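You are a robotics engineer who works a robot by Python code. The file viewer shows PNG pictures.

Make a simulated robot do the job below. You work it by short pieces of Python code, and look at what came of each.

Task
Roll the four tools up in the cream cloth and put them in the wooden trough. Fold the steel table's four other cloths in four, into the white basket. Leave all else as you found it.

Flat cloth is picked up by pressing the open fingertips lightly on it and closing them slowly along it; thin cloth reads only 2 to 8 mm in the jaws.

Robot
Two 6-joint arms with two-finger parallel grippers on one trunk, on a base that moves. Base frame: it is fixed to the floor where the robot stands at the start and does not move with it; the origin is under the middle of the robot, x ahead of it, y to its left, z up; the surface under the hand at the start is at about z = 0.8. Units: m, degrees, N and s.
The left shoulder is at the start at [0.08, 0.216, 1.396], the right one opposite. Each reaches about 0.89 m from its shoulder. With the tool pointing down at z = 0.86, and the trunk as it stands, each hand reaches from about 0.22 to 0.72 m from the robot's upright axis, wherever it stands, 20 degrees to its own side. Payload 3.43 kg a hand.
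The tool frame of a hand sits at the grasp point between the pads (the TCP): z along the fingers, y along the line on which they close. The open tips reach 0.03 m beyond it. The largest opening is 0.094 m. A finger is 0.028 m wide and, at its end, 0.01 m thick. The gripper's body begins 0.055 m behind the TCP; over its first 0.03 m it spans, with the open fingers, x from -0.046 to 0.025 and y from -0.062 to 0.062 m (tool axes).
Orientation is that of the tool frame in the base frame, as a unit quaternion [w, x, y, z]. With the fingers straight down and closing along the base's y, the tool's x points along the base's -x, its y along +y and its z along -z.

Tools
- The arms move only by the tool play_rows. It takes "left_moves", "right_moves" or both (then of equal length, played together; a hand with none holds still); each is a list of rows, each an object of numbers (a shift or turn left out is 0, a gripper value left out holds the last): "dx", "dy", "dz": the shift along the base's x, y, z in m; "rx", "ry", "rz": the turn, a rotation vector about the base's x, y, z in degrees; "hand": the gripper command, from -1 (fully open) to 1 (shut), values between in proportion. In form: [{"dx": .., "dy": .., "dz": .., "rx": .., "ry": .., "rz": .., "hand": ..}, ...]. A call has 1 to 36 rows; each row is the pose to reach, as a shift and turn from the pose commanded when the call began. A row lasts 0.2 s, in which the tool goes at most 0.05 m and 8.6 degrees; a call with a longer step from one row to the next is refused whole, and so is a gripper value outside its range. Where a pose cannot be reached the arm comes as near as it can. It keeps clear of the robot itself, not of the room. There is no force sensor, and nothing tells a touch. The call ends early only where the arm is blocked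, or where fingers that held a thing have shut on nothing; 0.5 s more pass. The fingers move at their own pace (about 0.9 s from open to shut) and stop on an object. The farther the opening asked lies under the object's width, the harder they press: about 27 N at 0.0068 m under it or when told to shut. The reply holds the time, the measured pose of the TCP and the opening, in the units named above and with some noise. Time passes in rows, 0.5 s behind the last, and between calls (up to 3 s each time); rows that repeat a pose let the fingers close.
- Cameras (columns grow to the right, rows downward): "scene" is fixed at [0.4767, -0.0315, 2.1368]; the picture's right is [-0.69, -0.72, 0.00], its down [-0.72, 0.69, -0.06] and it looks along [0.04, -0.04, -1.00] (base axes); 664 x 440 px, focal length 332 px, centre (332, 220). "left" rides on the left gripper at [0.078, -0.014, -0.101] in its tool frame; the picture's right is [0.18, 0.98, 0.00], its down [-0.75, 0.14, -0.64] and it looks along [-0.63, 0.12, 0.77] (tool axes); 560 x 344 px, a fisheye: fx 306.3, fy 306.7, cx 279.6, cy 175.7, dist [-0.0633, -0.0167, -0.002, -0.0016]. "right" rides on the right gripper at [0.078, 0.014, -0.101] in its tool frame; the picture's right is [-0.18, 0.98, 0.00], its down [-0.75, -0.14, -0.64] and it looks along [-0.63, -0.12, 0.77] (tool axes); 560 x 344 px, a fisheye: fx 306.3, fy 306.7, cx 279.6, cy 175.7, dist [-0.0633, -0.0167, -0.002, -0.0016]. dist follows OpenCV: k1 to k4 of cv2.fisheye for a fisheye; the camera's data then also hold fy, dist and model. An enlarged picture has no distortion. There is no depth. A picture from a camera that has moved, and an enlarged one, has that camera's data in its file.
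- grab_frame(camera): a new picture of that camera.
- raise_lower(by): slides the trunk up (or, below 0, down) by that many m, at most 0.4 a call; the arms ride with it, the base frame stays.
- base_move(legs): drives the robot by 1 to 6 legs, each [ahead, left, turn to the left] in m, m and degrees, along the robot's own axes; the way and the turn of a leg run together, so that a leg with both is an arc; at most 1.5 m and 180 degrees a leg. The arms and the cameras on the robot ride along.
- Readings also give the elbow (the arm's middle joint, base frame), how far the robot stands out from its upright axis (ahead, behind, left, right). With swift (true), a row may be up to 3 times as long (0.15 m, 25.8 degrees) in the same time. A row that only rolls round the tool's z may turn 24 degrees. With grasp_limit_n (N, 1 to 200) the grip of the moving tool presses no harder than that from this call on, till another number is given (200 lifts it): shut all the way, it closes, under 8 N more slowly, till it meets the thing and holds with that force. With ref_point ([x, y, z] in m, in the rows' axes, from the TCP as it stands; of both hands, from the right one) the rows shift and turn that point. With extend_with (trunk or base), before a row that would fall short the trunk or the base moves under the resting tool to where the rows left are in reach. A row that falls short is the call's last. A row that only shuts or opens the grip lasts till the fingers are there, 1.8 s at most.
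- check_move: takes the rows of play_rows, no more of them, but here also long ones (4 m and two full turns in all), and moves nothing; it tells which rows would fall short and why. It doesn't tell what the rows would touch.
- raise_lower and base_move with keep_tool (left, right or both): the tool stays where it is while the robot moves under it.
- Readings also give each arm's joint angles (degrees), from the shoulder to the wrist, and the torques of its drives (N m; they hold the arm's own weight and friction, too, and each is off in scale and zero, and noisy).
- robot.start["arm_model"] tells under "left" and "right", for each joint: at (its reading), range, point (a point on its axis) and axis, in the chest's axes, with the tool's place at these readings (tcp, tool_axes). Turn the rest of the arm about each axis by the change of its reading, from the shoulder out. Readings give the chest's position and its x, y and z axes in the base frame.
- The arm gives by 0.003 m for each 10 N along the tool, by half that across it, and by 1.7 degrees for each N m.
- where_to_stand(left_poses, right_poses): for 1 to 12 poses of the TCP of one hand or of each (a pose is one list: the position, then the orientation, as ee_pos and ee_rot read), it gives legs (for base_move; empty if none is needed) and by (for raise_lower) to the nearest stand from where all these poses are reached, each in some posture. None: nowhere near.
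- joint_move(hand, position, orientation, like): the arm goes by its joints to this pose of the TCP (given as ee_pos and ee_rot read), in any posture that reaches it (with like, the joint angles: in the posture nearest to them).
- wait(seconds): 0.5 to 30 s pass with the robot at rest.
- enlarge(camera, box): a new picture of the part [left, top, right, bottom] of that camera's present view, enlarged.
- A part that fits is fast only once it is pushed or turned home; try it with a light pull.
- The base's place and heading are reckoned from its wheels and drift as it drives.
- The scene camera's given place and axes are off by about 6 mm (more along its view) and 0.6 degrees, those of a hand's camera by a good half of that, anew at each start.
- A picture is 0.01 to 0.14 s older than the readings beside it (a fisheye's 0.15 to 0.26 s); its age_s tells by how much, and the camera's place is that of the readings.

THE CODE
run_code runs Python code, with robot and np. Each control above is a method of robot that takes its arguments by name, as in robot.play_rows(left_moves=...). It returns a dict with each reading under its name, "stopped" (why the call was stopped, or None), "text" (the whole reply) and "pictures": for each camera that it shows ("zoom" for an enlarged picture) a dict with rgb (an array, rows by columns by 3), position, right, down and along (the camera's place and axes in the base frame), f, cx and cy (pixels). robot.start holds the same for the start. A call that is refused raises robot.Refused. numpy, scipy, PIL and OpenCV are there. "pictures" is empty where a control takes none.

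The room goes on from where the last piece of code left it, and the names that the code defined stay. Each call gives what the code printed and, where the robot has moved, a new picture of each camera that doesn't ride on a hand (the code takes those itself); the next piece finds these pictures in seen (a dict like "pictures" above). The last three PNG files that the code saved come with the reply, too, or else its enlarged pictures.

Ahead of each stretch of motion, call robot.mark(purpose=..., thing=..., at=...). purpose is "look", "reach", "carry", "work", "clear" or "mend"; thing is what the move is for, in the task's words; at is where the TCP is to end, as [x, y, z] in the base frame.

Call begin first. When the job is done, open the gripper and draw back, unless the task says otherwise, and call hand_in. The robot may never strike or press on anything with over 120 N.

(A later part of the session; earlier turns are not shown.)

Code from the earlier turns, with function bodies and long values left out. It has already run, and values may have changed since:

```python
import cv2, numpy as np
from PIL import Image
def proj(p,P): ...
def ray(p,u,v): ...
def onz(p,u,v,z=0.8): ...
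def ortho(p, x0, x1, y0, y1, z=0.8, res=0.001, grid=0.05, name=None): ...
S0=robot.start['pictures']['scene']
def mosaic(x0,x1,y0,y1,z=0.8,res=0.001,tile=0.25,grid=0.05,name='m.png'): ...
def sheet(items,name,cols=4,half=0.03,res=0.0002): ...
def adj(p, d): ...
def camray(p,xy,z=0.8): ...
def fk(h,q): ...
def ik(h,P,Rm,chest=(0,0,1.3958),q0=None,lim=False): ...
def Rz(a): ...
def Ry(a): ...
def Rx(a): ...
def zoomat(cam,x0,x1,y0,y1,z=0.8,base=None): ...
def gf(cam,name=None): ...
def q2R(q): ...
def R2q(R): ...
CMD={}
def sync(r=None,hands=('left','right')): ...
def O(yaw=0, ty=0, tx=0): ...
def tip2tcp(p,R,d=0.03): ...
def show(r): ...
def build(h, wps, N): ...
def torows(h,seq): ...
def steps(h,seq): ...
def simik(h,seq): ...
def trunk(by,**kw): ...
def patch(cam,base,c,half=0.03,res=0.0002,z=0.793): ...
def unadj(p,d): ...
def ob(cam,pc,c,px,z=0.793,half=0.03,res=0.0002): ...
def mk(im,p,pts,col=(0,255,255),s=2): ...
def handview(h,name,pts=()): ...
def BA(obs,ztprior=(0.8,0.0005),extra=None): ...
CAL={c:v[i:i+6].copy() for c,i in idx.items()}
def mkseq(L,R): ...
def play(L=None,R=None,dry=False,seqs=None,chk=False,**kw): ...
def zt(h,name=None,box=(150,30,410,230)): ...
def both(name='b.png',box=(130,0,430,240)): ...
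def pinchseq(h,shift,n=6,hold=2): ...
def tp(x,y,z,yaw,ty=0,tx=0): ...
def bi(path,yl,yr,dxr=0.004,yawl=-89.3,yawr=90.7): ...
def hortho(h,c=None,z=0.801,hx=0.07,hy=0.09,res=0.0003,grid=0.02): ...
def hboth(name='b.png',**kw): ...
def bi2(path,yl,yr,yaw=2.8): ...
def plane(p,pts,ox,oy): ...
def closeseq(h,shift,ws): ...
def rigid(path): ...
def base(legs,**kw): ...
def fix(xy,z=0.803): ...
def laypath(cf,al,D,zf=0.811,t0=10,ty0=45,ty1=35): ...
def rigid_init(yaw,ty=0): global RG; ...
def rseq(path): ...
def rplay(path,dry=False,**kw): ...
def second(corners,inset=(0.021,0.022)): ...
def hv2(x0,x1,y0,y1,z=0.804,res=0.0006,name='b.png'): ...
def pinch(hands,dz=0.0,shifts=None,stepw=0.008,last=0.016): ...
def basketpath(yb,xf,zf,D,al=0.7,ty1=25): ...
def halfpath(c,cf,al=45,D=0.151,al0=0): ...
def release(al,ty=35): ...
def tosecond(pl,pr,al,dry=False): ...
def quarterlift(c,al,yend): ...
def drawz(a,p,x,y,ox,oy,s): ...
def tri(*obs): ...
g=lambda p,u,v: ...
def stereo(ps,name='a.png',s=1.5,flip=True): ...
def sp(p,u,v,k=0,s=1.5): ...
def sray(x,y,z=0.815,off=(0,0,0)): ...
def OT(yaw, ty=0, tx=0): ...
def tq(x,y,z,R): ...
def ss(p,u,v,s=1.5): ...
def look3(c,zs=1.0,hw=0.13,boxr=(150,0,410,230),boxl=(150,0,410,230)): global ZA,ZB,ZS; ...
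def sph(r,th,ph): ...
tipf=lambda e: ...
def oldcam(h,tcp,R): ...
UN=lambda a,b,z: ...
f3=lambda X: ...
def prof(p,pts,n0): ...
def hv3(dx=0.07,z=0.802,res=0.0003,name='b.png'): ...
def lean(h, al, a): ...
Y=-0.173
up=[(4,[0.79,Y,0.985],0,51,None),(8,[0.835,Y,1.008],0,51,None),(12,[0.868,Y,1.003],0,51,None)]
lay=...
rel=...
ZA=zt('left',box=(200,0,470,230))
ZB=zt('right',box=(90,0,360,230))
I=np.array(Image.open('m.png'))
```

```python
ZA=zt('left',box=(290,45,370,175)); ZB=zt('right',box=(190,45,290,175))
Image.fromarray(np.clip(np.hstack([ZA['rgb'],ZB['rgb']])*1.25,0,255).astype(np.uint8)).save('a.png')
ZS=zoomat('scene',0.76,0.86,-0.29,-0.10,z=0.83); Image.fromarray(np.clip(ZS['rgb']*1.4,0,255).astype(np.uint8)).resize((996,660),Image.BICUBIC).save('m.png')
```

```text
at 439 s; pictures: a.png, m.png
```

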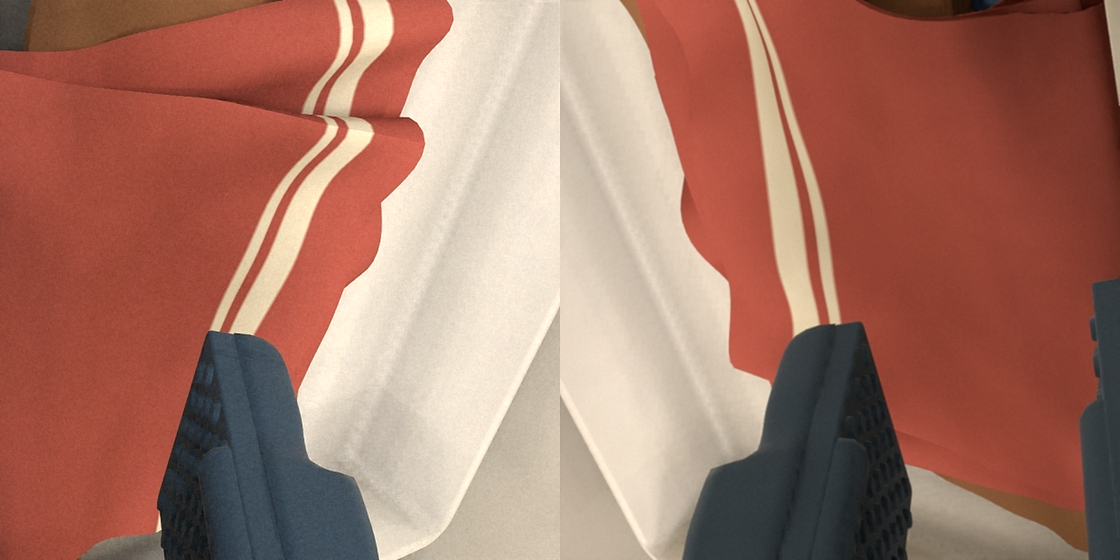

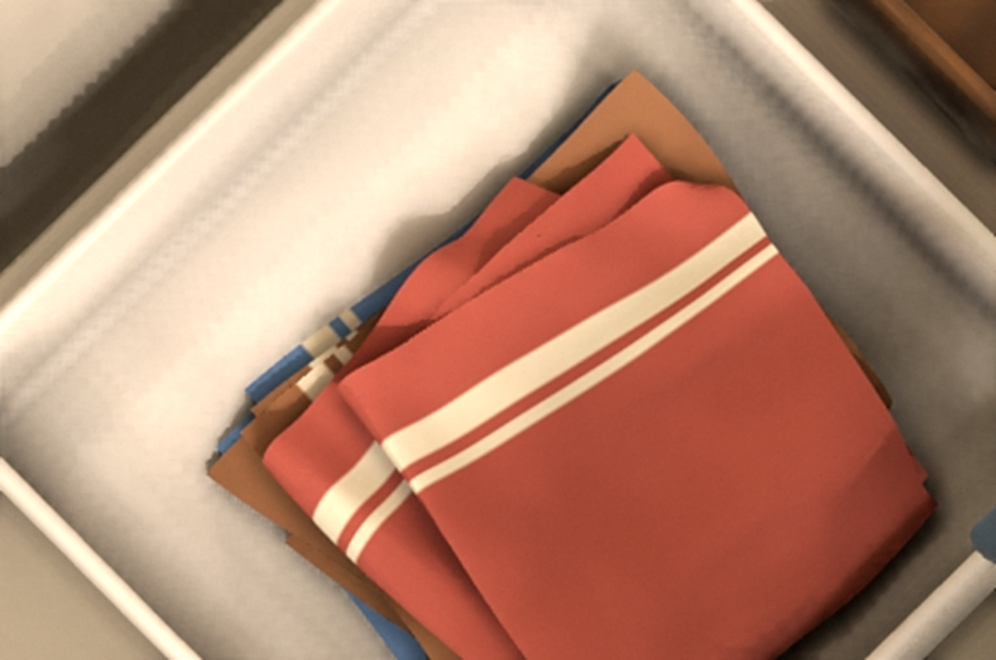

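```python
for nm,o in [('upper tube hem',((ZA,415,122),ss(ZS,337,380))),('upper tube stripe',((ZA,372,124),ss(ZS,381,442))),('upper thin',((ZA,327,118),ss(ZS,412,490))),('lower stripe at tube',((ZA,352,116),ss(ZS,378,444)))]:
    print(nm,tri(*o))
# height of the wide stripe's far boundary along the top: match curves between the two hand cams
def curve_h(pts_scene,p,curve):
    from scipy.spatial import cKDTree
    C=np.array(curve,float); t=np.linspace(0,len(C)-1,400); C=np.stack([np.interp(t,range(len(C)),C[:,k]) for k in (0,1)],1); T=cKDTree(C)
    for (a,b) in pts_scene:
        c0,dd=ss(ZS,a,b); zs=np.arange(0.81,0.89,0.0005); X=c0+dd*((zs-c0[2])/dd[2])[:,None]; dist=T.query(proj(p,X))[0]; k=dist.argmin(); print(np.round(X[k],4),round(dist[k],1))
curve_h([(440,410),(500,372),(560,335),(620,300)],ZA,[(374,130),(360,155),(330,180),(312,215),(295,260),(270,305),(253,333)])
curve_h([(500,372),(560,335),(620,300),(690,255),(740,220)],ZB,[(175,0),(192,40),(200,100),(205,170),(213,230),(226,285),(235,335)])
```

```text
upper tube hem (array([ 0.8376, -0.1334,  0.8334]), [0.004, 0.004])
upper tube stripe (array([ 0.8127, -0.1299,  0.8375]), [0.0036, 0.0036])
upper thin (array([ 0.7953, -0.1271,  0.8359]), [0.003, 0.003])
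lower stripe at tube (array([ 0.8148, -0.1305,  0.829 ]), [0.0026, 0.0026])
[ 0.8068 -0.1537  0.834 ] 0.4
[ 0.8022 -0.1754  0.835 ] 0.5
[ 0.7987 -0.1975  0.831 ] 15.7
[ 0.7958 -0.22    0.822 ] 80.4
[ 0.8021 -0.1753  0.8355] 0.4
[ 0.7977 -0.1969  0.835 ] 0.2
[ 0.7934 -0.2185  0.832 ] 0.4
[ 0.788  -0.2438  0.834 ] 0.3
[ 0.7816 -0.2599  0.849 ] 68.0
at 439 s; pictures: none, as the robot has not moved
```

```python
robot.mark(purpose='mend',thing='red cloth: square the upper half',at=[0.76,-0.25,0.859])
LW=[(7,*tq(0.74,-0.135,0.885,O(-90,32)),0.016),(11,*tq(0.792,-0.141,0.85,O(-90,30)),0.0),(14,*tq(0.797,-0.141,0.833,O(-90,30)),0.0)]
RW=[(7,*tq(0.73,-0.248,0.885,O(90,32)),0.016),(11,*tq(0.773,-0.25,0.85,O(90,30)),0.0),(14,*tq(0.777,-0.25,0.832,O(90,30)),0.0)]
play(LW,RW,dry=True,chk=True); play(LW,RW)
ZA=zt('left',box=(150,20,420,230)); ZB=zt('right',box=(140,20,410,230))
Image.fromarray(np.clip(np.hstack([ZA['rgb'],ZB['rgb']])*1.3,0,255).astype(np.uint8)).save('a.png')
```

```text
left n 14 step 0.023 0.8 ikerr 0.00 qmin [-19.  10.   0.  45. -10. -84. -74.] qmax [-17.  41.   0. 109.  -9. -57. -71.]
right n 14 step 0.021 0.8 ikerr 0.00 qmin [-24.  12.   0.  55. -13. -85. -71.] qmax [-17.  35.   0. 106.  -9. -61. -69.]
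every row is in reach
left [ 0.7819 -0.1404  0.8588] err mm [-0.1  0.6 -0.2] deg [-0.1 -0.3 -0.3] w 0.0 q [-16.5, 40.0, 0.0, 45.6, -9.3, -56.5, -71.1] tq [-0.93, 20.91, -0.13, 7.64, -0.17, 0.43, -0.07]
right [ 0.7613 -0.2496  0.8579] err mm [-0.7  0.4 -0.1] deg [ 0.   0.  -0.2] w 0.0 q [-16.6, 34.7, 0.0, 55.1, -9.6, -61.2, -70.3] tq [1.53, 20.18, 0.33, 8.65, -0.19, 0.47, 0.0]
stopped None t 442.1 chest [0.0474, -0.198, 1.3509] base [0.0463, -0.1951, 0.4]
at 442 s; pictures: scene, a.png
```

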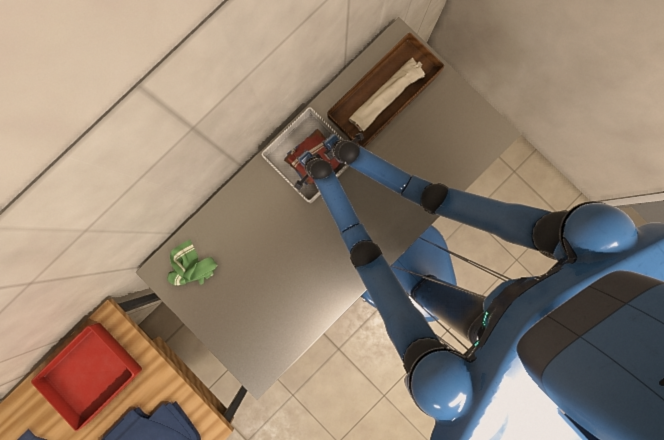

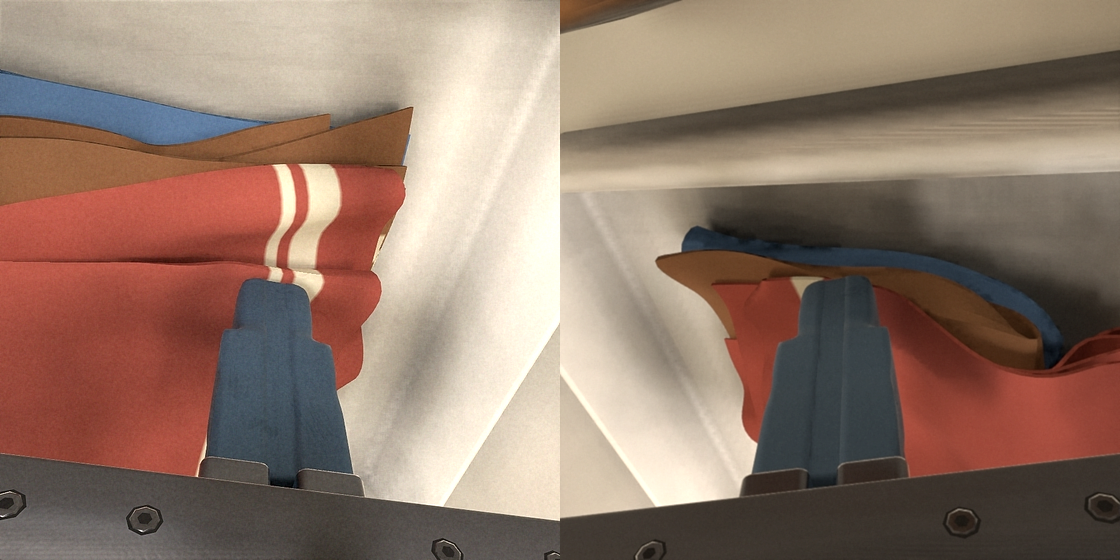

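```python
P0=np.array([0.675,-0.113,0]); 
def rotp(p,a,z): q=P0+Rz(a)@(np.array([p[0],p[1],0])-P0); return [q[0],q[1],z]
L0=(0.797,-0.141); R0=(0.777,-0.25)
LW=[(2,*tq(*rotp(L0,1,0.831),O(-90,30)),None),(6,*tq(*rotp(L0,6,0.831),O(-90,30)),None)]
RW=[(2,*tq(*rotp(R0,1,0.829),O(90,30)),None),(6,*tq(*rotp(R0,6,0.829),O(90,30)),None)]
play(LW,RW)
ZA=zt('left',box=(150,20,420,230)); ZB=zt('right',box=(140,20,410,230))
Image.fromarray(np.clip(np.hstack([ZA['rgb'],ZB['rgb']])*1.3,0,255).astype(np.uint8)).save('a.png')
im=mosaic(0.62,0.95,-0.34,-0.03,z=0.84,res=0.0005,tile=0.18,name='m.png'); I=np.array(Image.open('m.png')); Image.fromarray(np.clip(I*1.4,0,255).astype(np.uint8)).save('m.png')
```

```text
left [ 0.7842 -0.1267  0.857 ] err mm [-0.1  1.4  0. ] deg [-0.1 -0.3 -0.3] w 0.0 q [-15.1, 39.8, 0.0, 45.7, -8.5, -56.2, -72.7] tq [-0.43, 21.19, -0.36, 7.61, -0.14, 0.5, -0.03]
right [ 0.7754 -0.2386  0.8547] err mm [-0.4 -0.  -0.3] deg [ 0.   0.  -0.2] w 0.0 q [-17.2, 39.0, 0.0, 46.8, -10.4, -57.4, -68.8] tq [0.59, 21.01, 0.71, 8.5, -0.19, 0.47, 0.03]
stopped None t 443.7 chest [0.0472, -0.1979, 1.3509] base [0.0463, -0.1951, 0.4]
at 444 s; pictures: scene, a.png, m.png
```

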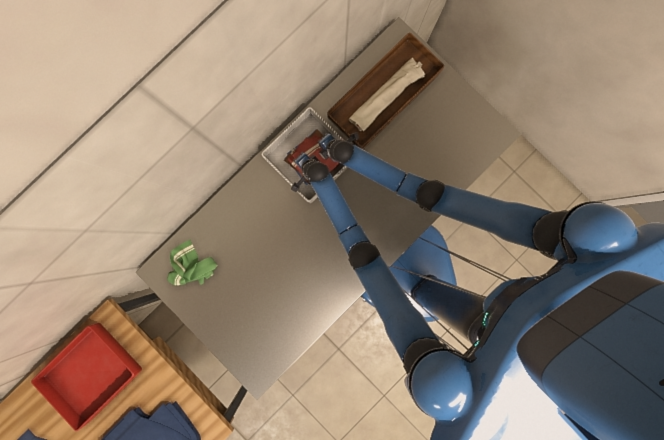

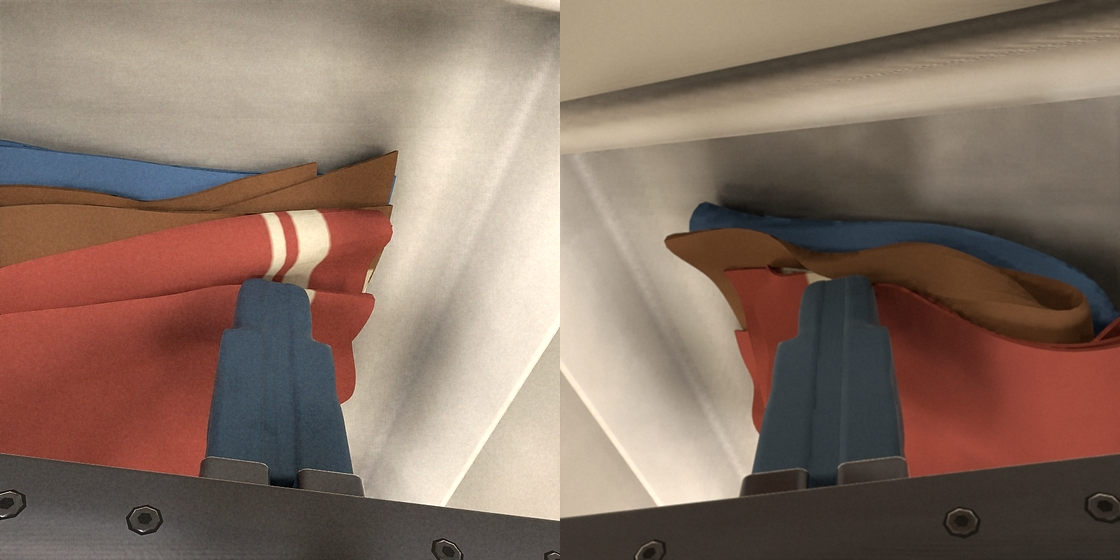

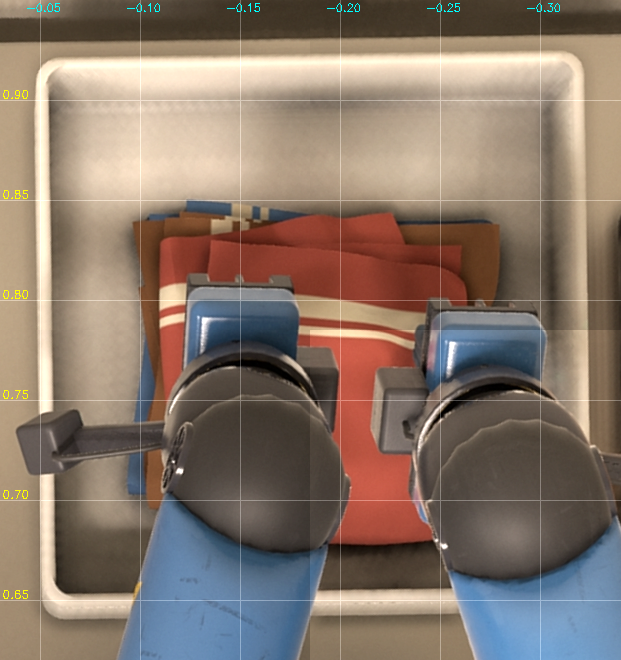

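```python
l=rotp(L0,11,0.832); r_=rotp(R0,12.5,0.829)
LW=[(5,*tq(*l,O(-90,30)),None),(6,*tq(l[0],l[1],0.834,O(-90,30)),None),(9,*tq(l[0]-0.012,l[1],0.868,O(-90,31)),None),(17,*tq(0.66,-0.10,0.935,O(-90,30)),0.03)]
RW=[(5,*tq(*r_,O(90,30)),None),(6,*tq(r_[0],r_[1],0.831,O(90,30)),None),(9,*tq(r_[0]-0.012,r_[1],0.866,O(90,31)),None),(17,*tq(0.66,-0.245,0.935,O(90,30)),0.03)]
play(LW,RW,dry=True,chk=True); play(LW,RW)
ZA=zt('left',box=(200,0,470,230)); ZB=zt('right',box=(90,0,360,230))
Image.fromarray(np.clip(np.hstack([ZA['rgb'],ZB['rgb']])*1.2,0,255).astype(np.uint8)).save('a.png')
im=mosaic(0.62,0.95,-0.34,-0.03,z=0.84,res=0.0005,tile=0.18,name='m.png'); I=np.array(Image.open('m.png')); Image.fromarray(np.clip(I*1.4,0,255).astype(np.uint8)).save('m.png')
```

```text
left n 17 step 0.025 0.5 ikerr 0.00 qmin [-16.  17.   0.  45.  -9. -90. -76.] qmax [-14.  40.   0. 103.  -8. -56. -72.]
right n 17 step 0.026 0.5 ikerr 0.00 qmin [-22.  18.   0.  36. -12. -90. -71.] qmax [-17.  45.   0. 100. -10. -53. -67.]
every row is in reach
left [ 0.6452 -0.0989  0.961 ] err mm [0.2 1.1 0. ] deg [-0.3  0.  -0.1] w 0.03 q [-16.1, 16.5, 0.0, 103.0, -7.5, -90.4, -76.3] tq [-0.49, 15.47, -0.09, 7.03, -0.13, 0.5, -0.04]
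right [ 0.6446 -0.2449  0.9607] err mm [-0.4  0.1 -0.3] deg [-0.  -0.3  0.1] w 0.0298 q [-21.6, 18.2, 0.0, 100.5, -10.9, -90.2, -70.7] tq [0.94, 15.48, 0.43, 8.29, -0.27, 0.48, -0.1]
stopped None t 448.0 chest [0.0474, -0.198, 1.3509] base [0.0463, -0.1951, 0.4]
at 448 s; pictures: scene, a.png, m.png
```

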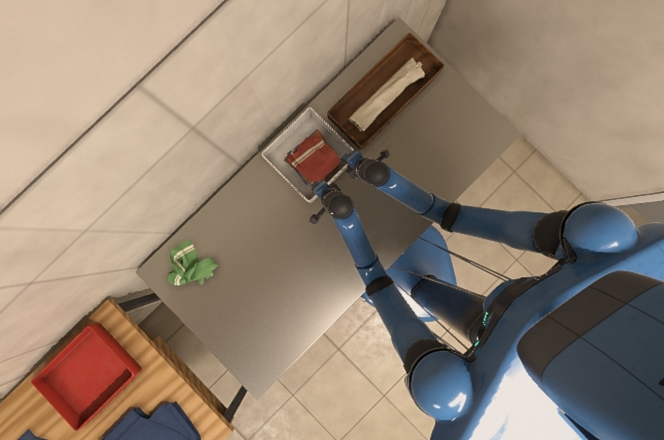

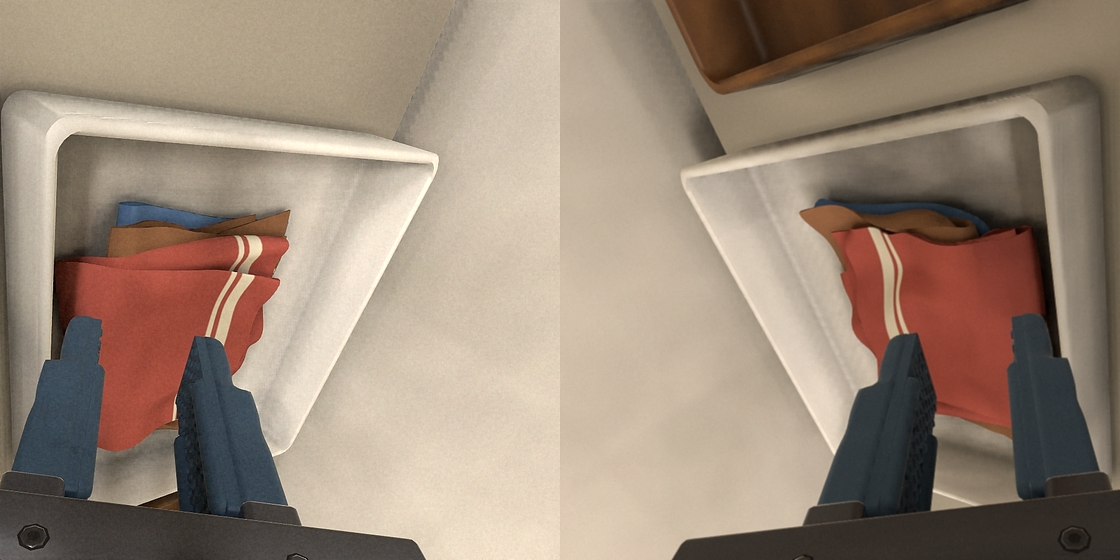

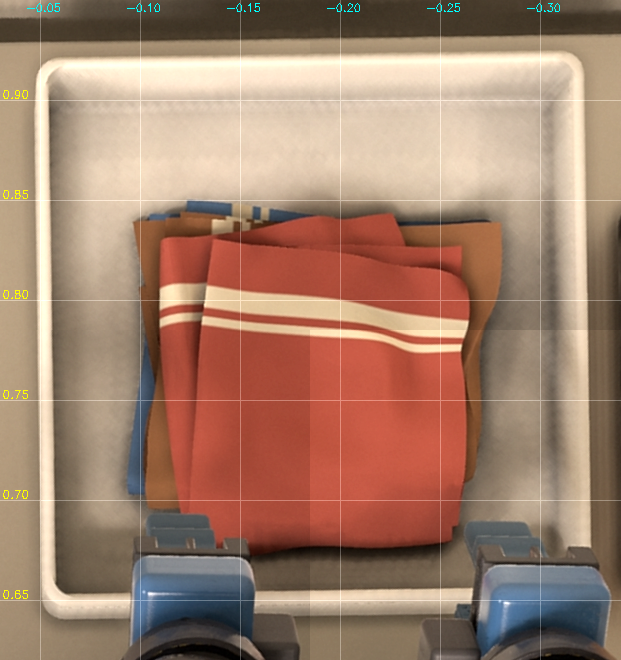

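```python
im=mosaic(0.68,0.92,0.35,0.59,z=0.815,res=0.00028,tile=0.12,grid=0.02,name='m.png'); I=np.array(Image.open('m.png')); Image.fromarray(np.clip(I*1.6,0,255).astype(np.uint8)).save('m.png')
mosaic(0.15,1.0,-0.1,0.8,z=0.8,res=0.0012,tile=0.45,grid=0.1,name='a.png');
```

```text
at 448 s; pictures: m.png, a.png
```

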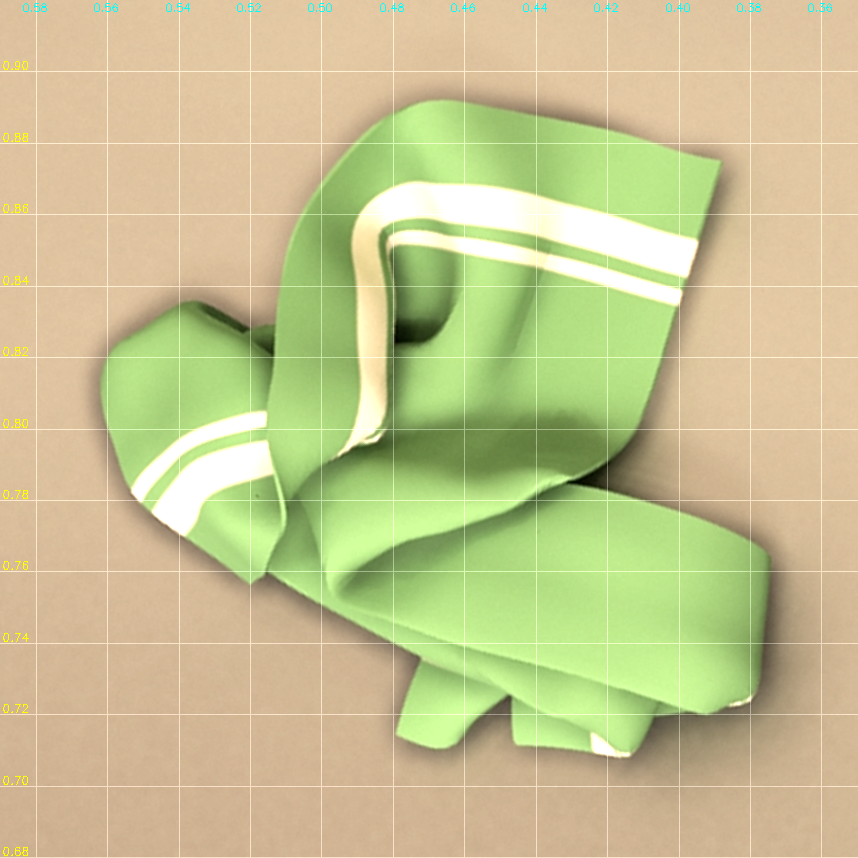

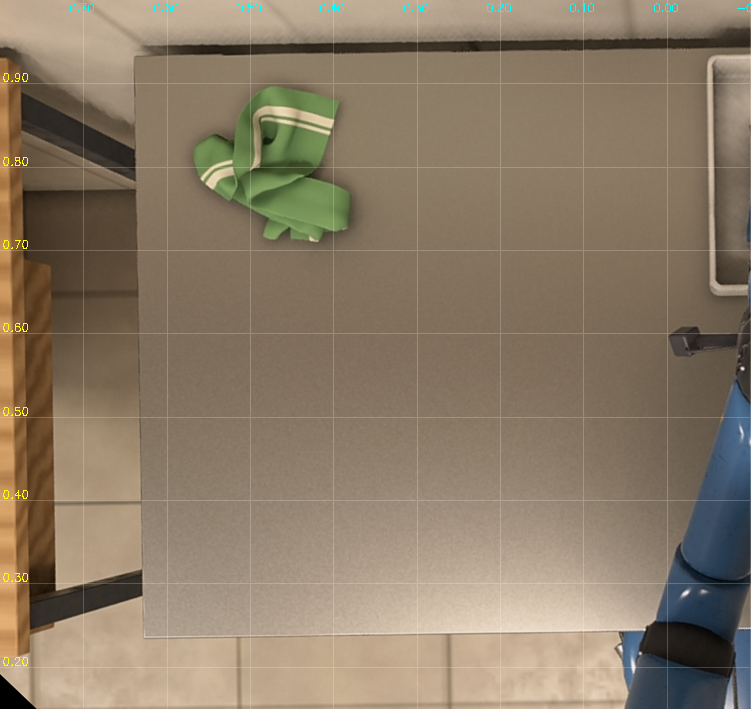

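```python
robot.mark(purpose='reach',thing='green cloth',at=[0.645,0.27,0.96])
base([[0.002,0.368,-0.4]])
pa=gf('left'); pb=gf('right'); stereo([pa,pb],'a.png',s=1.5,flip=False)
```

```text
left [0.6409 0.2664 0.9609] err mm [0. 0. 0.] deg [0. 0. 0.] w 0.03 q [-16.1, 16.6, 0.0, 103.0, -7.5, -90.4, -76.3] tq [-0.54, 14.94, -0.32, 7.36, -0.11, 0.6, -0.06]
right [0.6404 0.1203 0.9611] err mm [0. 0. 0.] deg [0. 0. 0.] w 0.0298 q [-21.6, 18.4, 0.0, 100.3, -10.9, -90.7, -70.8] tq [0.81, 14.98, 0.99, 7.94, -0.3, 0.4, -0.05]
stopped None t 451.0 chest [0.0432, 0.1661, 1.3509] base [0.0414, 0.1656, 0.7]
at 451 s; pictures: scene, a.png
```

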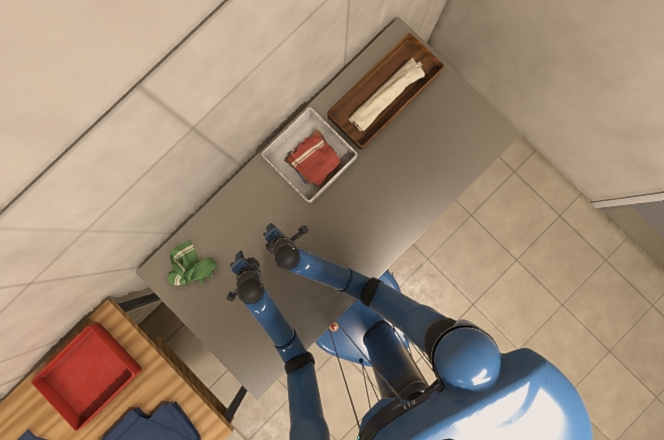

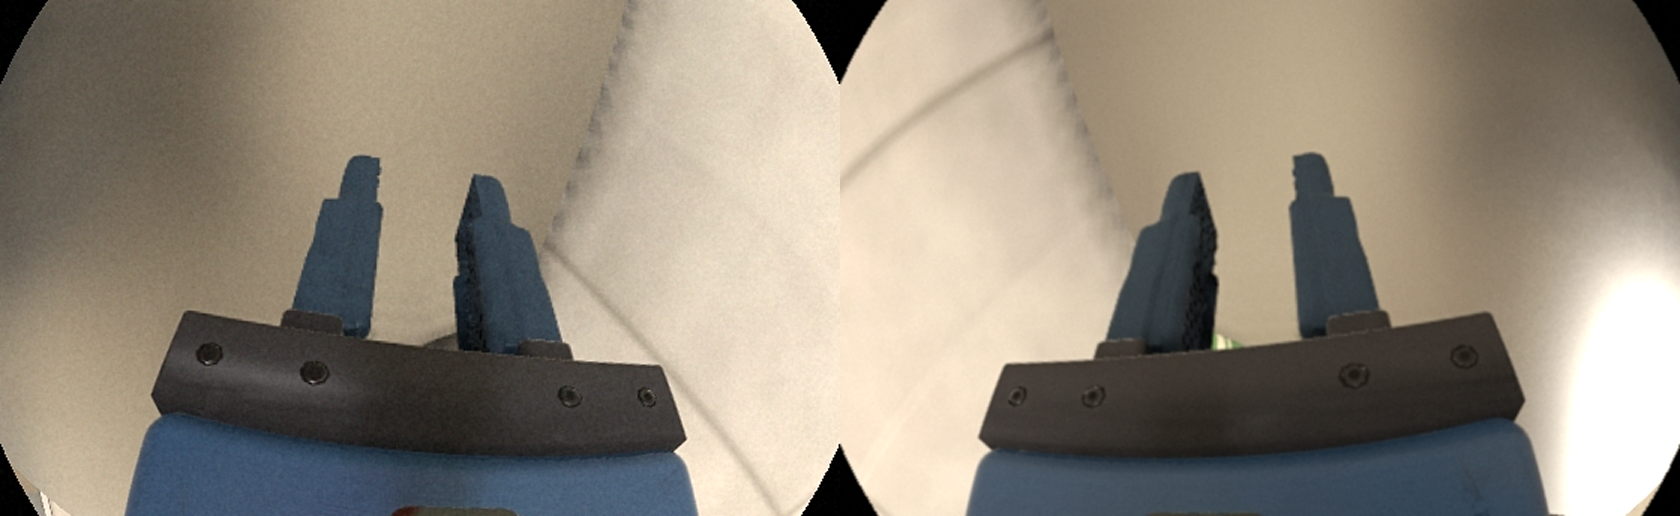

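```python
robot.mark(purpose='reach',thing='green cloth',at=[0.77,0.49,0.91])
LW=[(7,*tq(0.72,0.40,0.92,O(-90,27)),0.045),(13,*tq(0.78,0.49,0.888,O(-90,24)),0.06)]
play(LW,None,dry=True,chk=True); play(LW,None)
ZA=zt('left',box=(130,20,430,250)); Image.fromarray(np.clip(ZA['rgb']*1.3,0,255).astype(np.uint8)).resize((1120,1120),Image.BICUBIC).save('a.png')
```

```text
left n 13 step 0.028 0.7 ikerr 0.00 qmin [ -15.   17.    0.   60.   -7.  -90. -101.] qmax [ 10.  39.   0. 103.   4. -75. -77.]
every row is in reach
left [0.7672 0.4891 0.9159] err mm [-0.6 -0.9  0.5] deg [-0.  -0.2 -0.3] w 0.06 q [10.2, 38.3, 0.0, 60.7, 4.7, -75.3, -101.4] tq [-0.55, 21.77, -0.19, 7.13, -0.02, 0.51, 0.02]
right [0.6402 0.1191 0.9612] err mm [-0.2 -1.2  0.1] deg [0. 0. 0.] w 0.0298 q [-21.6, 18.4, 0.0, 100.3, -10.9, -90.7, -70.8] tq [1.43, 14.76, 0.51, 8.1, -0.16, 0.48, 0.01]
stopped None t 454.2 chest [0.0429, 0.1647, 1.3508] base [0.0413, 0.1654, 0.7]
at 454 s; pictures: scene, a.png
```

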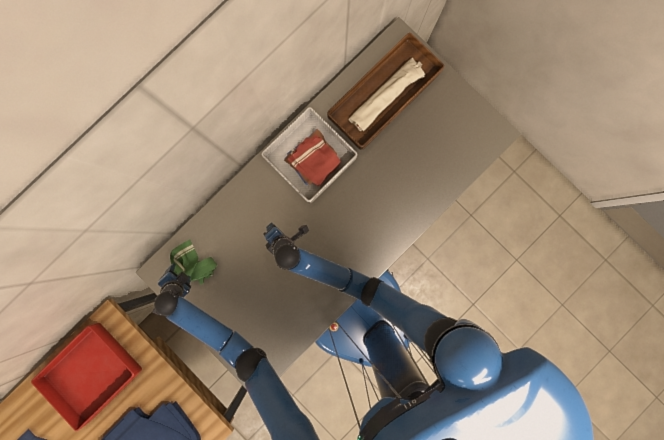

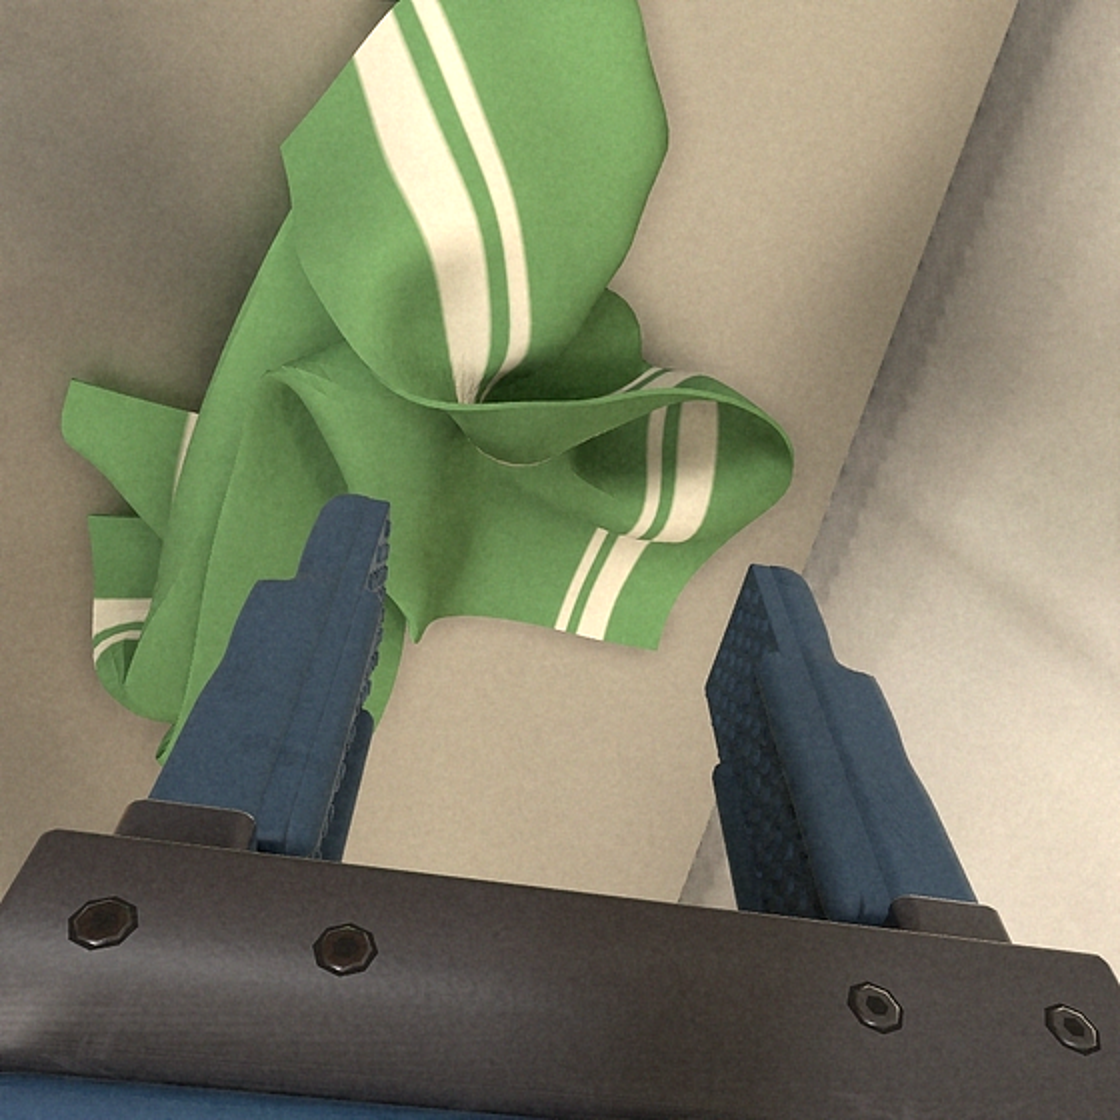

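```python
SC=adj(S0,CAL['scene'])['position']; print(SC)
for nm,m,(a,b) in [('G1',(0.875,0.389),(655,650)),('G4',(0.712,0.446),(89,515)),('G3',(0.714,0.479),(75,379))]:
    z=0.802; Xs=SC+(np.array([*m,0.815])-SC)*(z-SC[2])/(0.815-SC[2]); Xh=onz(ZA,a/2,b/2,z); print(nm,np.round(Xs,4),np.round(Xh,4),np.round(Xh-Xs,4))
def mray(m,off): d=np.array([*m,0.815])-SC; return (SC+off,d/np.linalg.norm(d))
from scipy.spatial import cKDTree
def mcurve(ms,curve,off):
    C=np.array(curve,float)/2; t=np.linspace(0,len(C)-1,600); C=np.stack([np.interp(t,range(len(C)),C[:,k]) for k in (0,1)],1); T=cKDTree(C)
    for m in ms:
        c0,dd=mray(m,off); zs=np.arange(0.798,0.875,0.0005); X=c0+dd*((zs-c0[2])/dd[2])[:,None]; dist=T.query(proj(ZA,X))[0]; k=dist.argmin(); print(m,np.round(X[k],4),round(dist[k],1))
off=np.array([0.0,0.009,0])
for nm,m,(a,b) in [('G2',(0.757,0.519),(283,148)),('stripe at side edge',(0.770,0.538),(352,60))]:
    print(nm,tri(mray(m,off),(ZA,a/2,b/2)))
mcurve([(0.762,0.513),(0.772,0.510),(0.79,0.513),(0.82,0.513),(0.85,0.509),(0.87,0.497),(0.885,0.483),(0.892,0.465),(0.887,0.44),(0.882,0.415)],[(283,148),(290,215),(320,295),(370,370),(440,405),(540,402),(640,392),(720,393),(770,425),(793,470),(780,505),(720,550),(675,600),(655,650)],off)
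```

```text
[ 0.4774 -0.0291  2.1327]
G1 [0.8789 0.3931 0.802 ] [0.873 0.403 0.802] [-0.0059  0.0099  0.    ]
G4 [0.7143 0.4507 0.802 ] [0.7059 0.4622 0.802 ] [-0.0084  0.0115  0.    ]
G3 [0.7163 0.484  0.802 ] [0.7076 0.493  0.802 ] [-0.0088  0.009   0.    ]
G2 (array([0.7566, 0.5368, 0.7934]), [0.0049, 0.0049])
stripe at side edge (array([0.7691, 0.5539, 0.7971]), [0.0048, 0.0048])
(0.762, 0.513) [0.7568 0.5121 0.839 ] 0.2
(0.772, 0.51) [0.7659 0.5077 0.8425] 0.5
(0.79, 0.513) [0.7821 0.5082 0.8485] 0.4
(0.82, 0.513) [0.8121 0.5095 0.8455] 0.3
(0.85, 0.509) [0.8421 0.5066 0.843 ] 0.1
(0.87, 0.497) [0.8606 0.4934 0.8465] 0.1
(0.885, 0.483) [0.8796 0.4852 0.8325] 6.1
(0.892, 0.465) [0.8944 0.4768 0.8075] 0.2
(0.887, 0.44) [0.8893 0.4517 0.8075] 0.3
(0.882, 0.415) [0.8872 0.4297 0.798 ] 2.6
at 454 s; pictures: none, as the robot has not moved
```

```python
off=np.array([-0.008,0.010,0]); SOFF=off.copy()
for nm,m,(a,b) in [('G2',(0.757,0.519),(283,148)),('stripe at side edge',(0.770,0.538),(352,60)),('thin at side edge',(0.7825,0.553),(435,-3)),('pile ridge tip',(0.753,0.497),(268,372)),('fold at side edge',(0.787,0.425),(416,642))]:
    print(nm,tri(mray(m,off),(ZA,a/2,b/2)))
print('edge'); mcurve([(0.76,0.515),(0.766,0.512),(0.772,0.510),(0.781,0.511),(0.79,0.513),(0.805,0.514),(0.82,0.513),(0.85,0.509)],[(283,148),(290,215),(320,295),(370,370),(440,405),(540,402),(640,392),(720,393),(770,425),(793,470)],off)
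print('wide stripe near boundary on the flap'); mcurve([(0.776,0.535),(0.782,0.53),(0.786,0.522),(0.788,0.515)],[(352,60),(375,130),(410,205),(435,265),(445,330),(458,395)],off)
print('stripe on the wall'); mcurve([(0.80,0.489),(0.815,0.489),(0.83,0.4895)],[(465,440),(485,457),(515,464),(550,460)],off)
ZA2=zt('left',box=(190,20,320,150)); Image.fromarray(np.clip(ZA2['rgb']*1.4,0,255).astype(np.uint8)).resize((900,900),Image.BICUBIC).save('a.png')
```

```text
G2 (array([0.7523, 0.5373, 0.795 ]), [0.001, 0.001])
stripe at side edge (array([0.7642, 0.5541, 0.8005]), [0.001, 0.001])
thin at side edge (array([0.7761, 0.5661, 0.808 ]), [0.0, 0.0])
pile ridge tip (array([0.7427, 0.5035, 0.8236]), [0.0005, 0.0005])
fold at side edge (array([0.7779, 0.4326, 0.8224]), [0.0006, 0.0006])
edge
(0.76, 0.515) [0.7508 0.5227 0.8205] 0.2
(0.766, 0.512) [0.7545 0.5154 0.831 ] 0.3
(0.772, 0.51) [0.7586 0.5102 0.839 ] 0.3
(0.781, 0.511) [0.766  0.5085 0.8455] 0.5
(0.79, 0.513) [0.7736 0.5084 0.8505] 0.5
(0.805, 0.514) [0.7882 0.5094 0.8505] 0.5
(0.82, 0.513) [0.8034 0.5094 0.848 ] 0.4
(0.85, 0.509) [0.8345 0.5082 0.8415] 0.0
wide stripe near boundary on the flap
(0.776, 0.535) [0.7654 0.5401 0.8265] 0.1
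(0.782, 0.53) [0.769  0.5309 0.8365] 0.1
(0.786, 0.522) [0.7697 0.5172 0.8505] 0.1
(0.788, 0.515) [0.7722 0.5114 0.848 ] 0.0
stripe on the wall
(0.8, 0.489) [0.7869 0.4907 0.836 ] 0.2
(0.815, 0.489) [0.8015 0.4905 0.8365] 1.2
(0.83, 0.4895) [0.8166 0.4916 0.835 ] 29.9
at 454 s; pictures: a.png
```

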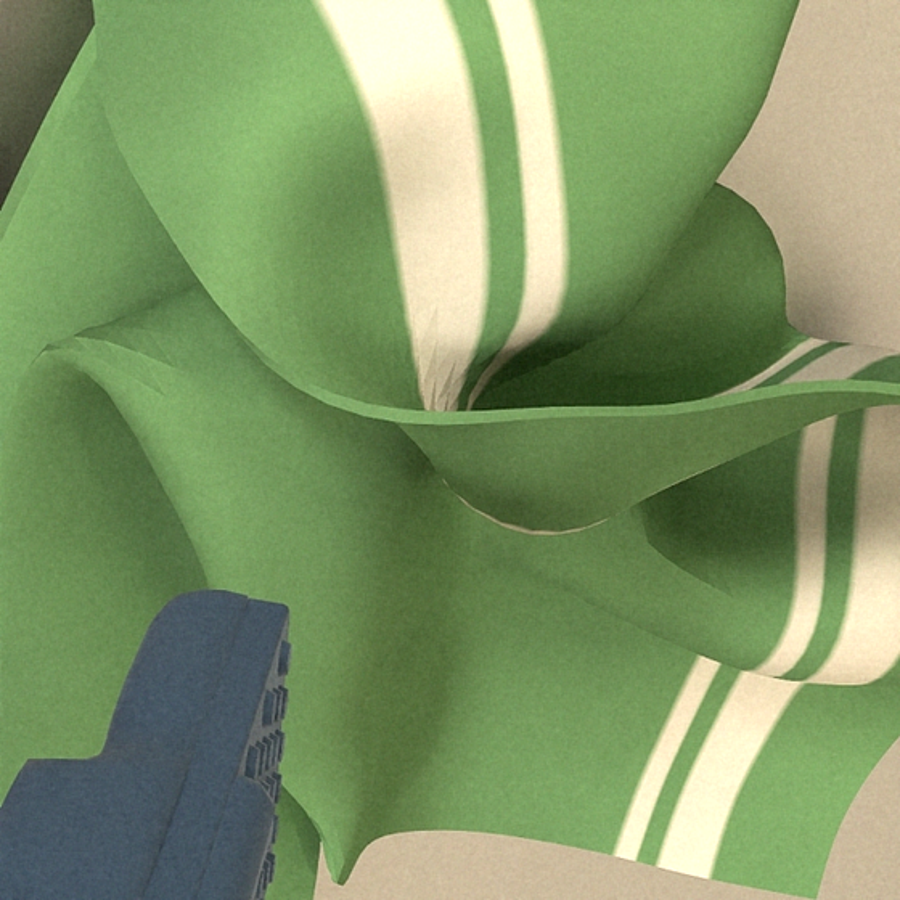

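```python
Rg=OT(-3,35); d=Rg[:,2]; tg=np.array([0.773,0.508,0.831])
robot.mark(purpose='reach',thing='striped edge of the green cloth',at=list(map(float,tg-d*0.03)))
LW=[(7,*tq(0.755,0.50,0.88,Ry(-31)@O(-38,0)),0.045),(12,*tq(*(tg-d*0.03),Rg),0.034)]
play(LW,None,dry=True,chk=True); play(LW,None)
ZA3=zt('left',box=(170,40,390,230)); Image.fromarray(np.clip(ZA3['rgb']*1.4,0,255).astype(np.uint8)).resize((900,900),Image.BICUBIC).save('a.png')
print(proj(ZA3,np.array([[0.7523,0.5373,0.80],[0.7586,0.5102,0.839],[0.7736,0.5084,0.8505],[0.7427,0.5035,0.8236]]))*900/560)
```

```text
left n 15 step 0.006 8.2 ikerr 0.00 qmin [  10.   27.    0.   61.    5.  -75. -100.] qmax [ 14.  38.   0.  73.  11. -64. -20.]
every row is in reach
left [0.7389 0.5087 0.8803] err mm [ 0.3 -1.1  0.2] deg [-0.1  0.1 -0.3] w 0.034 q [14.3, 27.3, 0.0, 69.8, 11.5, -64.0, -20.2] tq [-0.44, 18.98, -0.12, 7.6, 0.2, 0.56, -0.06]
right [0.6403 0.1192 0.9611] err mm [-0.1 -1.1  0. ] deg [0. 0. 0.] w 0.0298 q [-21.6, 18.4, 0.0, 100.3, -10.9, -90.7, -70.8] tq [1.05, 15.41, 0.66, 8.22, -0.25, 0.4, 0.0]
stopped None t 457.6 chest [0.0431, 0.1647, 1.3508] base [0.0413, 0.1655, 0.7]
[[665.9728 153.3171]
 [468.2763 369.1136]
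 [440.3003 475.2895]
 [444.6441 211.2937]]
at 458 s; pictures: scene, a.png
```

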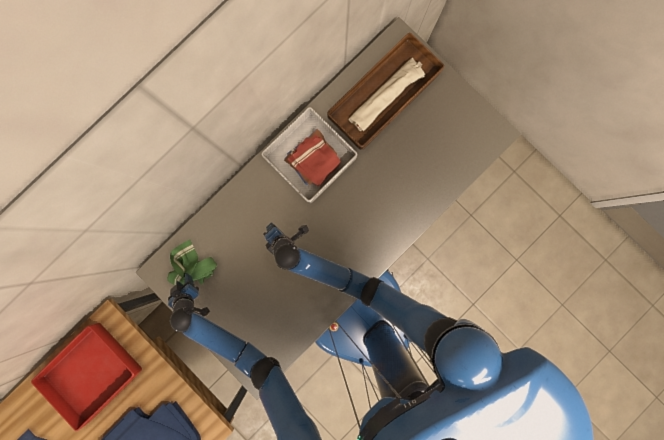

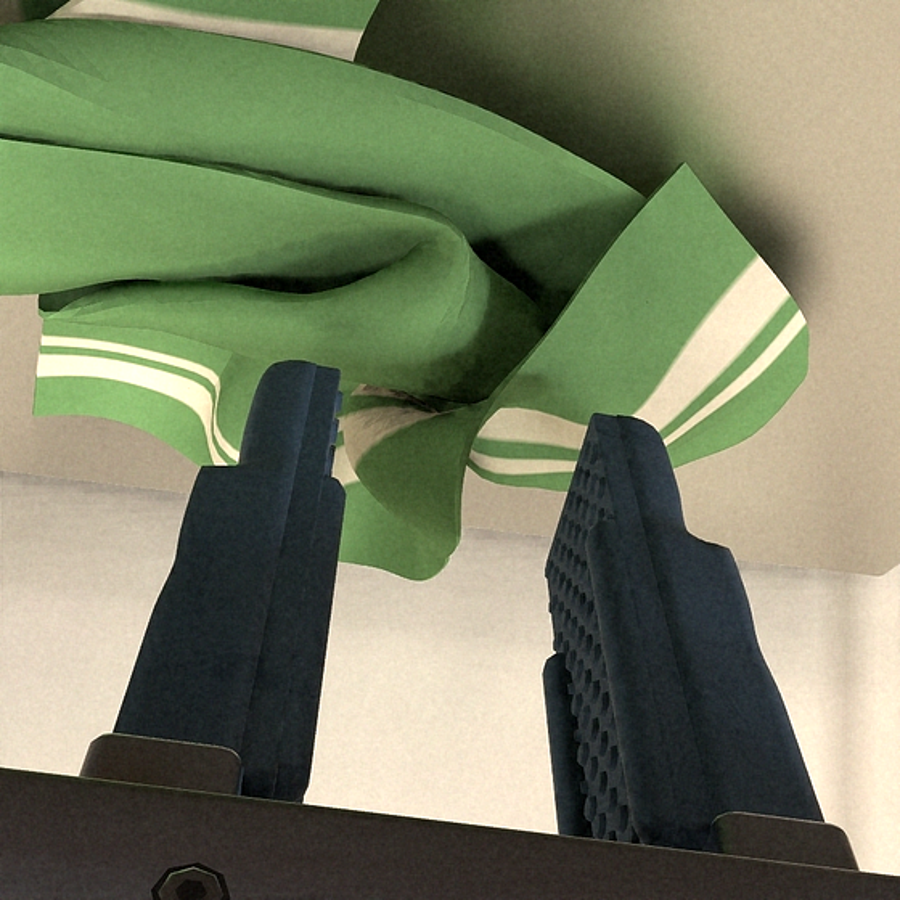

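```python
k=560/900
print(tri((ZA,283/2,148/2),(ZA3,686*k,161*k)))
print(tri((ZA,352/2,60/2),(ZA3,758*k,255*k)))
C=np.array([(686,161),(610,250),(550,335),(490,400),(468,450),(460,510),(455,555)],float)*k
t=np.linspace(0,len(C)-1,600); C=np.stack([np.interp(t,range(len(C)),C[:,j]) for j in (0,1)],1); T=cKDTree(C)
for a_,b_ in [(290,215),(320,295),(370,370),(440,405),(540,402)]:
    dd=ray(ZA,a_/2,b_/2); c0=ZA['position']; zs=np.arange(0.798,0.875,0.0005); X=c0+dd*((zs-c0[2])/dd[2])[:,None]; dist=T.query(proj(ZA3,X))[0]; j=dist.argmin(); print(np.round(X[j],4),round(dist[j],1))
```

```text
(array([0.7494, 0.5393, 0.8036]), [0.0005, 0.0005])
(array([0.7605, 0.5553, 0.8101]), [0.0004, 0.0004])
[0.7478 0.5307 0.8185] 0.6
[0.7497 0.5219 0.835 ] 0.3
[0.756  0.5132 0.847 ] 0.1
[0.7656 0.5116 0.8585] 0.3
[0.7846 0.5128 0.8595] 0.2
at 458 s; pictures: none, as the robot has not moved
```

```python
tg=np.array([0.768,0.5145,0.8405])
play([(4,*tq(*tg,Rg),0.03)],None)
ZA3=zt('left',box=(200,60,370,220)); im1=ZA3['rgb']
c=CMD['left']; play(seqs={'left':[(c['p'],c['R'],0.0)]})
ZA3=zt('left',box=(200,60,370,220)); Image.fromarray(np.clip(np.hstack([im1,ZA3['rgb']])*1.4,0,255).astype(np.uint8)).save('a.png')
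```

```text
left [0.751  0.5141 0.8651] err mm [ 0.2 -1.3  0. ] deg [0.  0.2 0.2] w 0.029 q [14.4, 30.0, 0.0, 62.8, 11.7, -59.8, -20.8] tq [-0.48, 20.09, -0.34, 7.6, 0.23, 0.64, -0.04]
right [0.6403 0.1192 0.9611] err mm [-0.1 -1.1  0. ] deg [0. 0. 0.] w 0.0298 q [-21.6, 18.4, 0.0, 100.3, -10.9, -90.7, -70.8] tq [1.19, 14.71, 0.26, 8.41, -0.18, 0.44, -0.03]
stopped None t 459.2 chest [0.0431, 0.1647, 1.3508] base [0.0413, 0.1655, 0.7]
left [0.7508 0.5144 0.8647] err mm [-0.  -1.  -0.4] deg [-0.   0.3  0.1] w 0.0019 q [14.5, 30.0, 0.0, 62.7, 11.8, -59.8, -20.8] tq [-0.67, 19.55, -0.3, 7.94, 0.19, 0.57, 0.0]
right [0.6403 0.1192 0.9611] err mm [-0.1 -1.1  0. ] deg [0. 0. 0.] w 0.0298 q [-21.6, 18.4, 0.0, 100.3, -10.9, -90.7, -70.8] tq [1.13, 15.24, 1.17, 8.06, -0.3, 0.49, 0.04]
stopped None t 460.6 chest [0.0431, 0.1648, 1.3508] base [0.0413, 0.1655, 0.7]
at 461 s; pictures: scene, a.png
```

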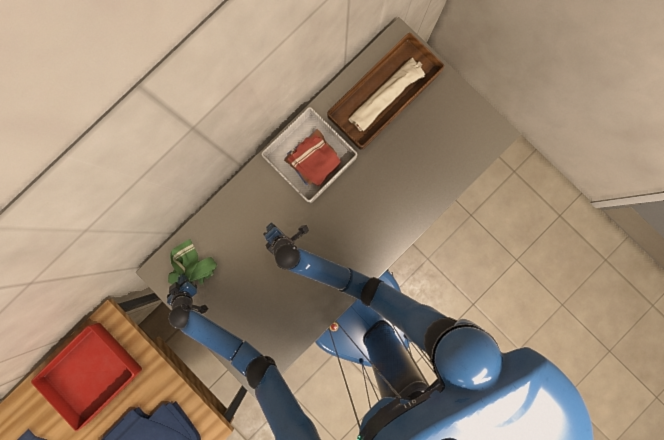

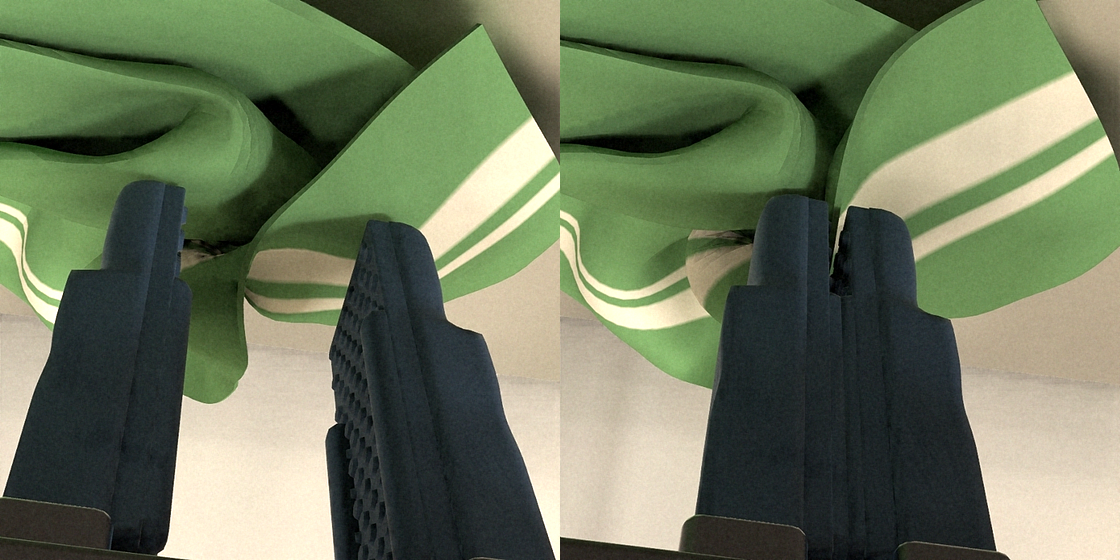

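```python
robot.mark(purpose='carry',thing='green cloth: lift it by its edge',at=[0.70,0.25,1.18])
LW=[(6,*tq(0.76,0.49,0.93,Ry(-39)@O(-20,0)),None),(14,*tq(0.745,0.385,1.08,Ry(-46)@O(-58,0)),None),(23,*tq(0.72,0.255,1.165,O(-90,52)),None)]
RW=[(23,*tq(0.665,0.04,0.985,Rx(28)@O(90,32)),0.04)]
play(LW,RW,dry=True,chk=True); play(LW,RW)
pa=gf('left'); pb=gf('right'); stereo([pa,pb],'a.png',s=1.5,flip=False)
ZS=zoomat('scene',0.62,0.85,0.1,0.42,z=0.95); Image.fromarray(np.clip(ZS['rgb']*1.4,0,255).astype(np.uint8)).resize((996,660),Image.BICUBIC).save('m.png')
```

```text
left n 23 step 0.025 5.3 ikerr 0.00 qmin [-18.  26.   0.  64. -13. -95. -81.] qmax [ 15.  33.   0. 114.  12. -60. -22.]
right n 23 step 0.007 1.8 ikerr 0.00 qmin [-22.  15.   0. 100. -11. -91. -75.] qmax [  1.  18.   0. 109.  24. -89. -71.]
every row is in reach
left [0.696  0.2534 1.1837] err mm [-0.4 -1.6  0.2] deg [ 0.2 -0.1  0.2] w 0.0019 q [-17.9, 32.6, 0.0, 113.8, -13.8, -95.4, -80.6] tq [-0.36, 17.8, -0.22, 5.82, -0.26, 1.03, -0.05]
right [0.6493 0.0271 1.0076] err mm [ 0.2 -1.   0.1] deg [-0.3  0.1 -0.2] w 0.0398 q [1.1, 15.6, 0.0, 109.1, 23.4, -89.6, -74.8] tq [1.65, 14.3, 0.41, 8.0, 0.4, 0.6, -0.1]
stopped None t 465.5 chest [0.0431, 0.1645, 1.3508] base [0.0413, 0.1655, 0.7]
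at 467 s; pictures: scene, a.png, m.png
```

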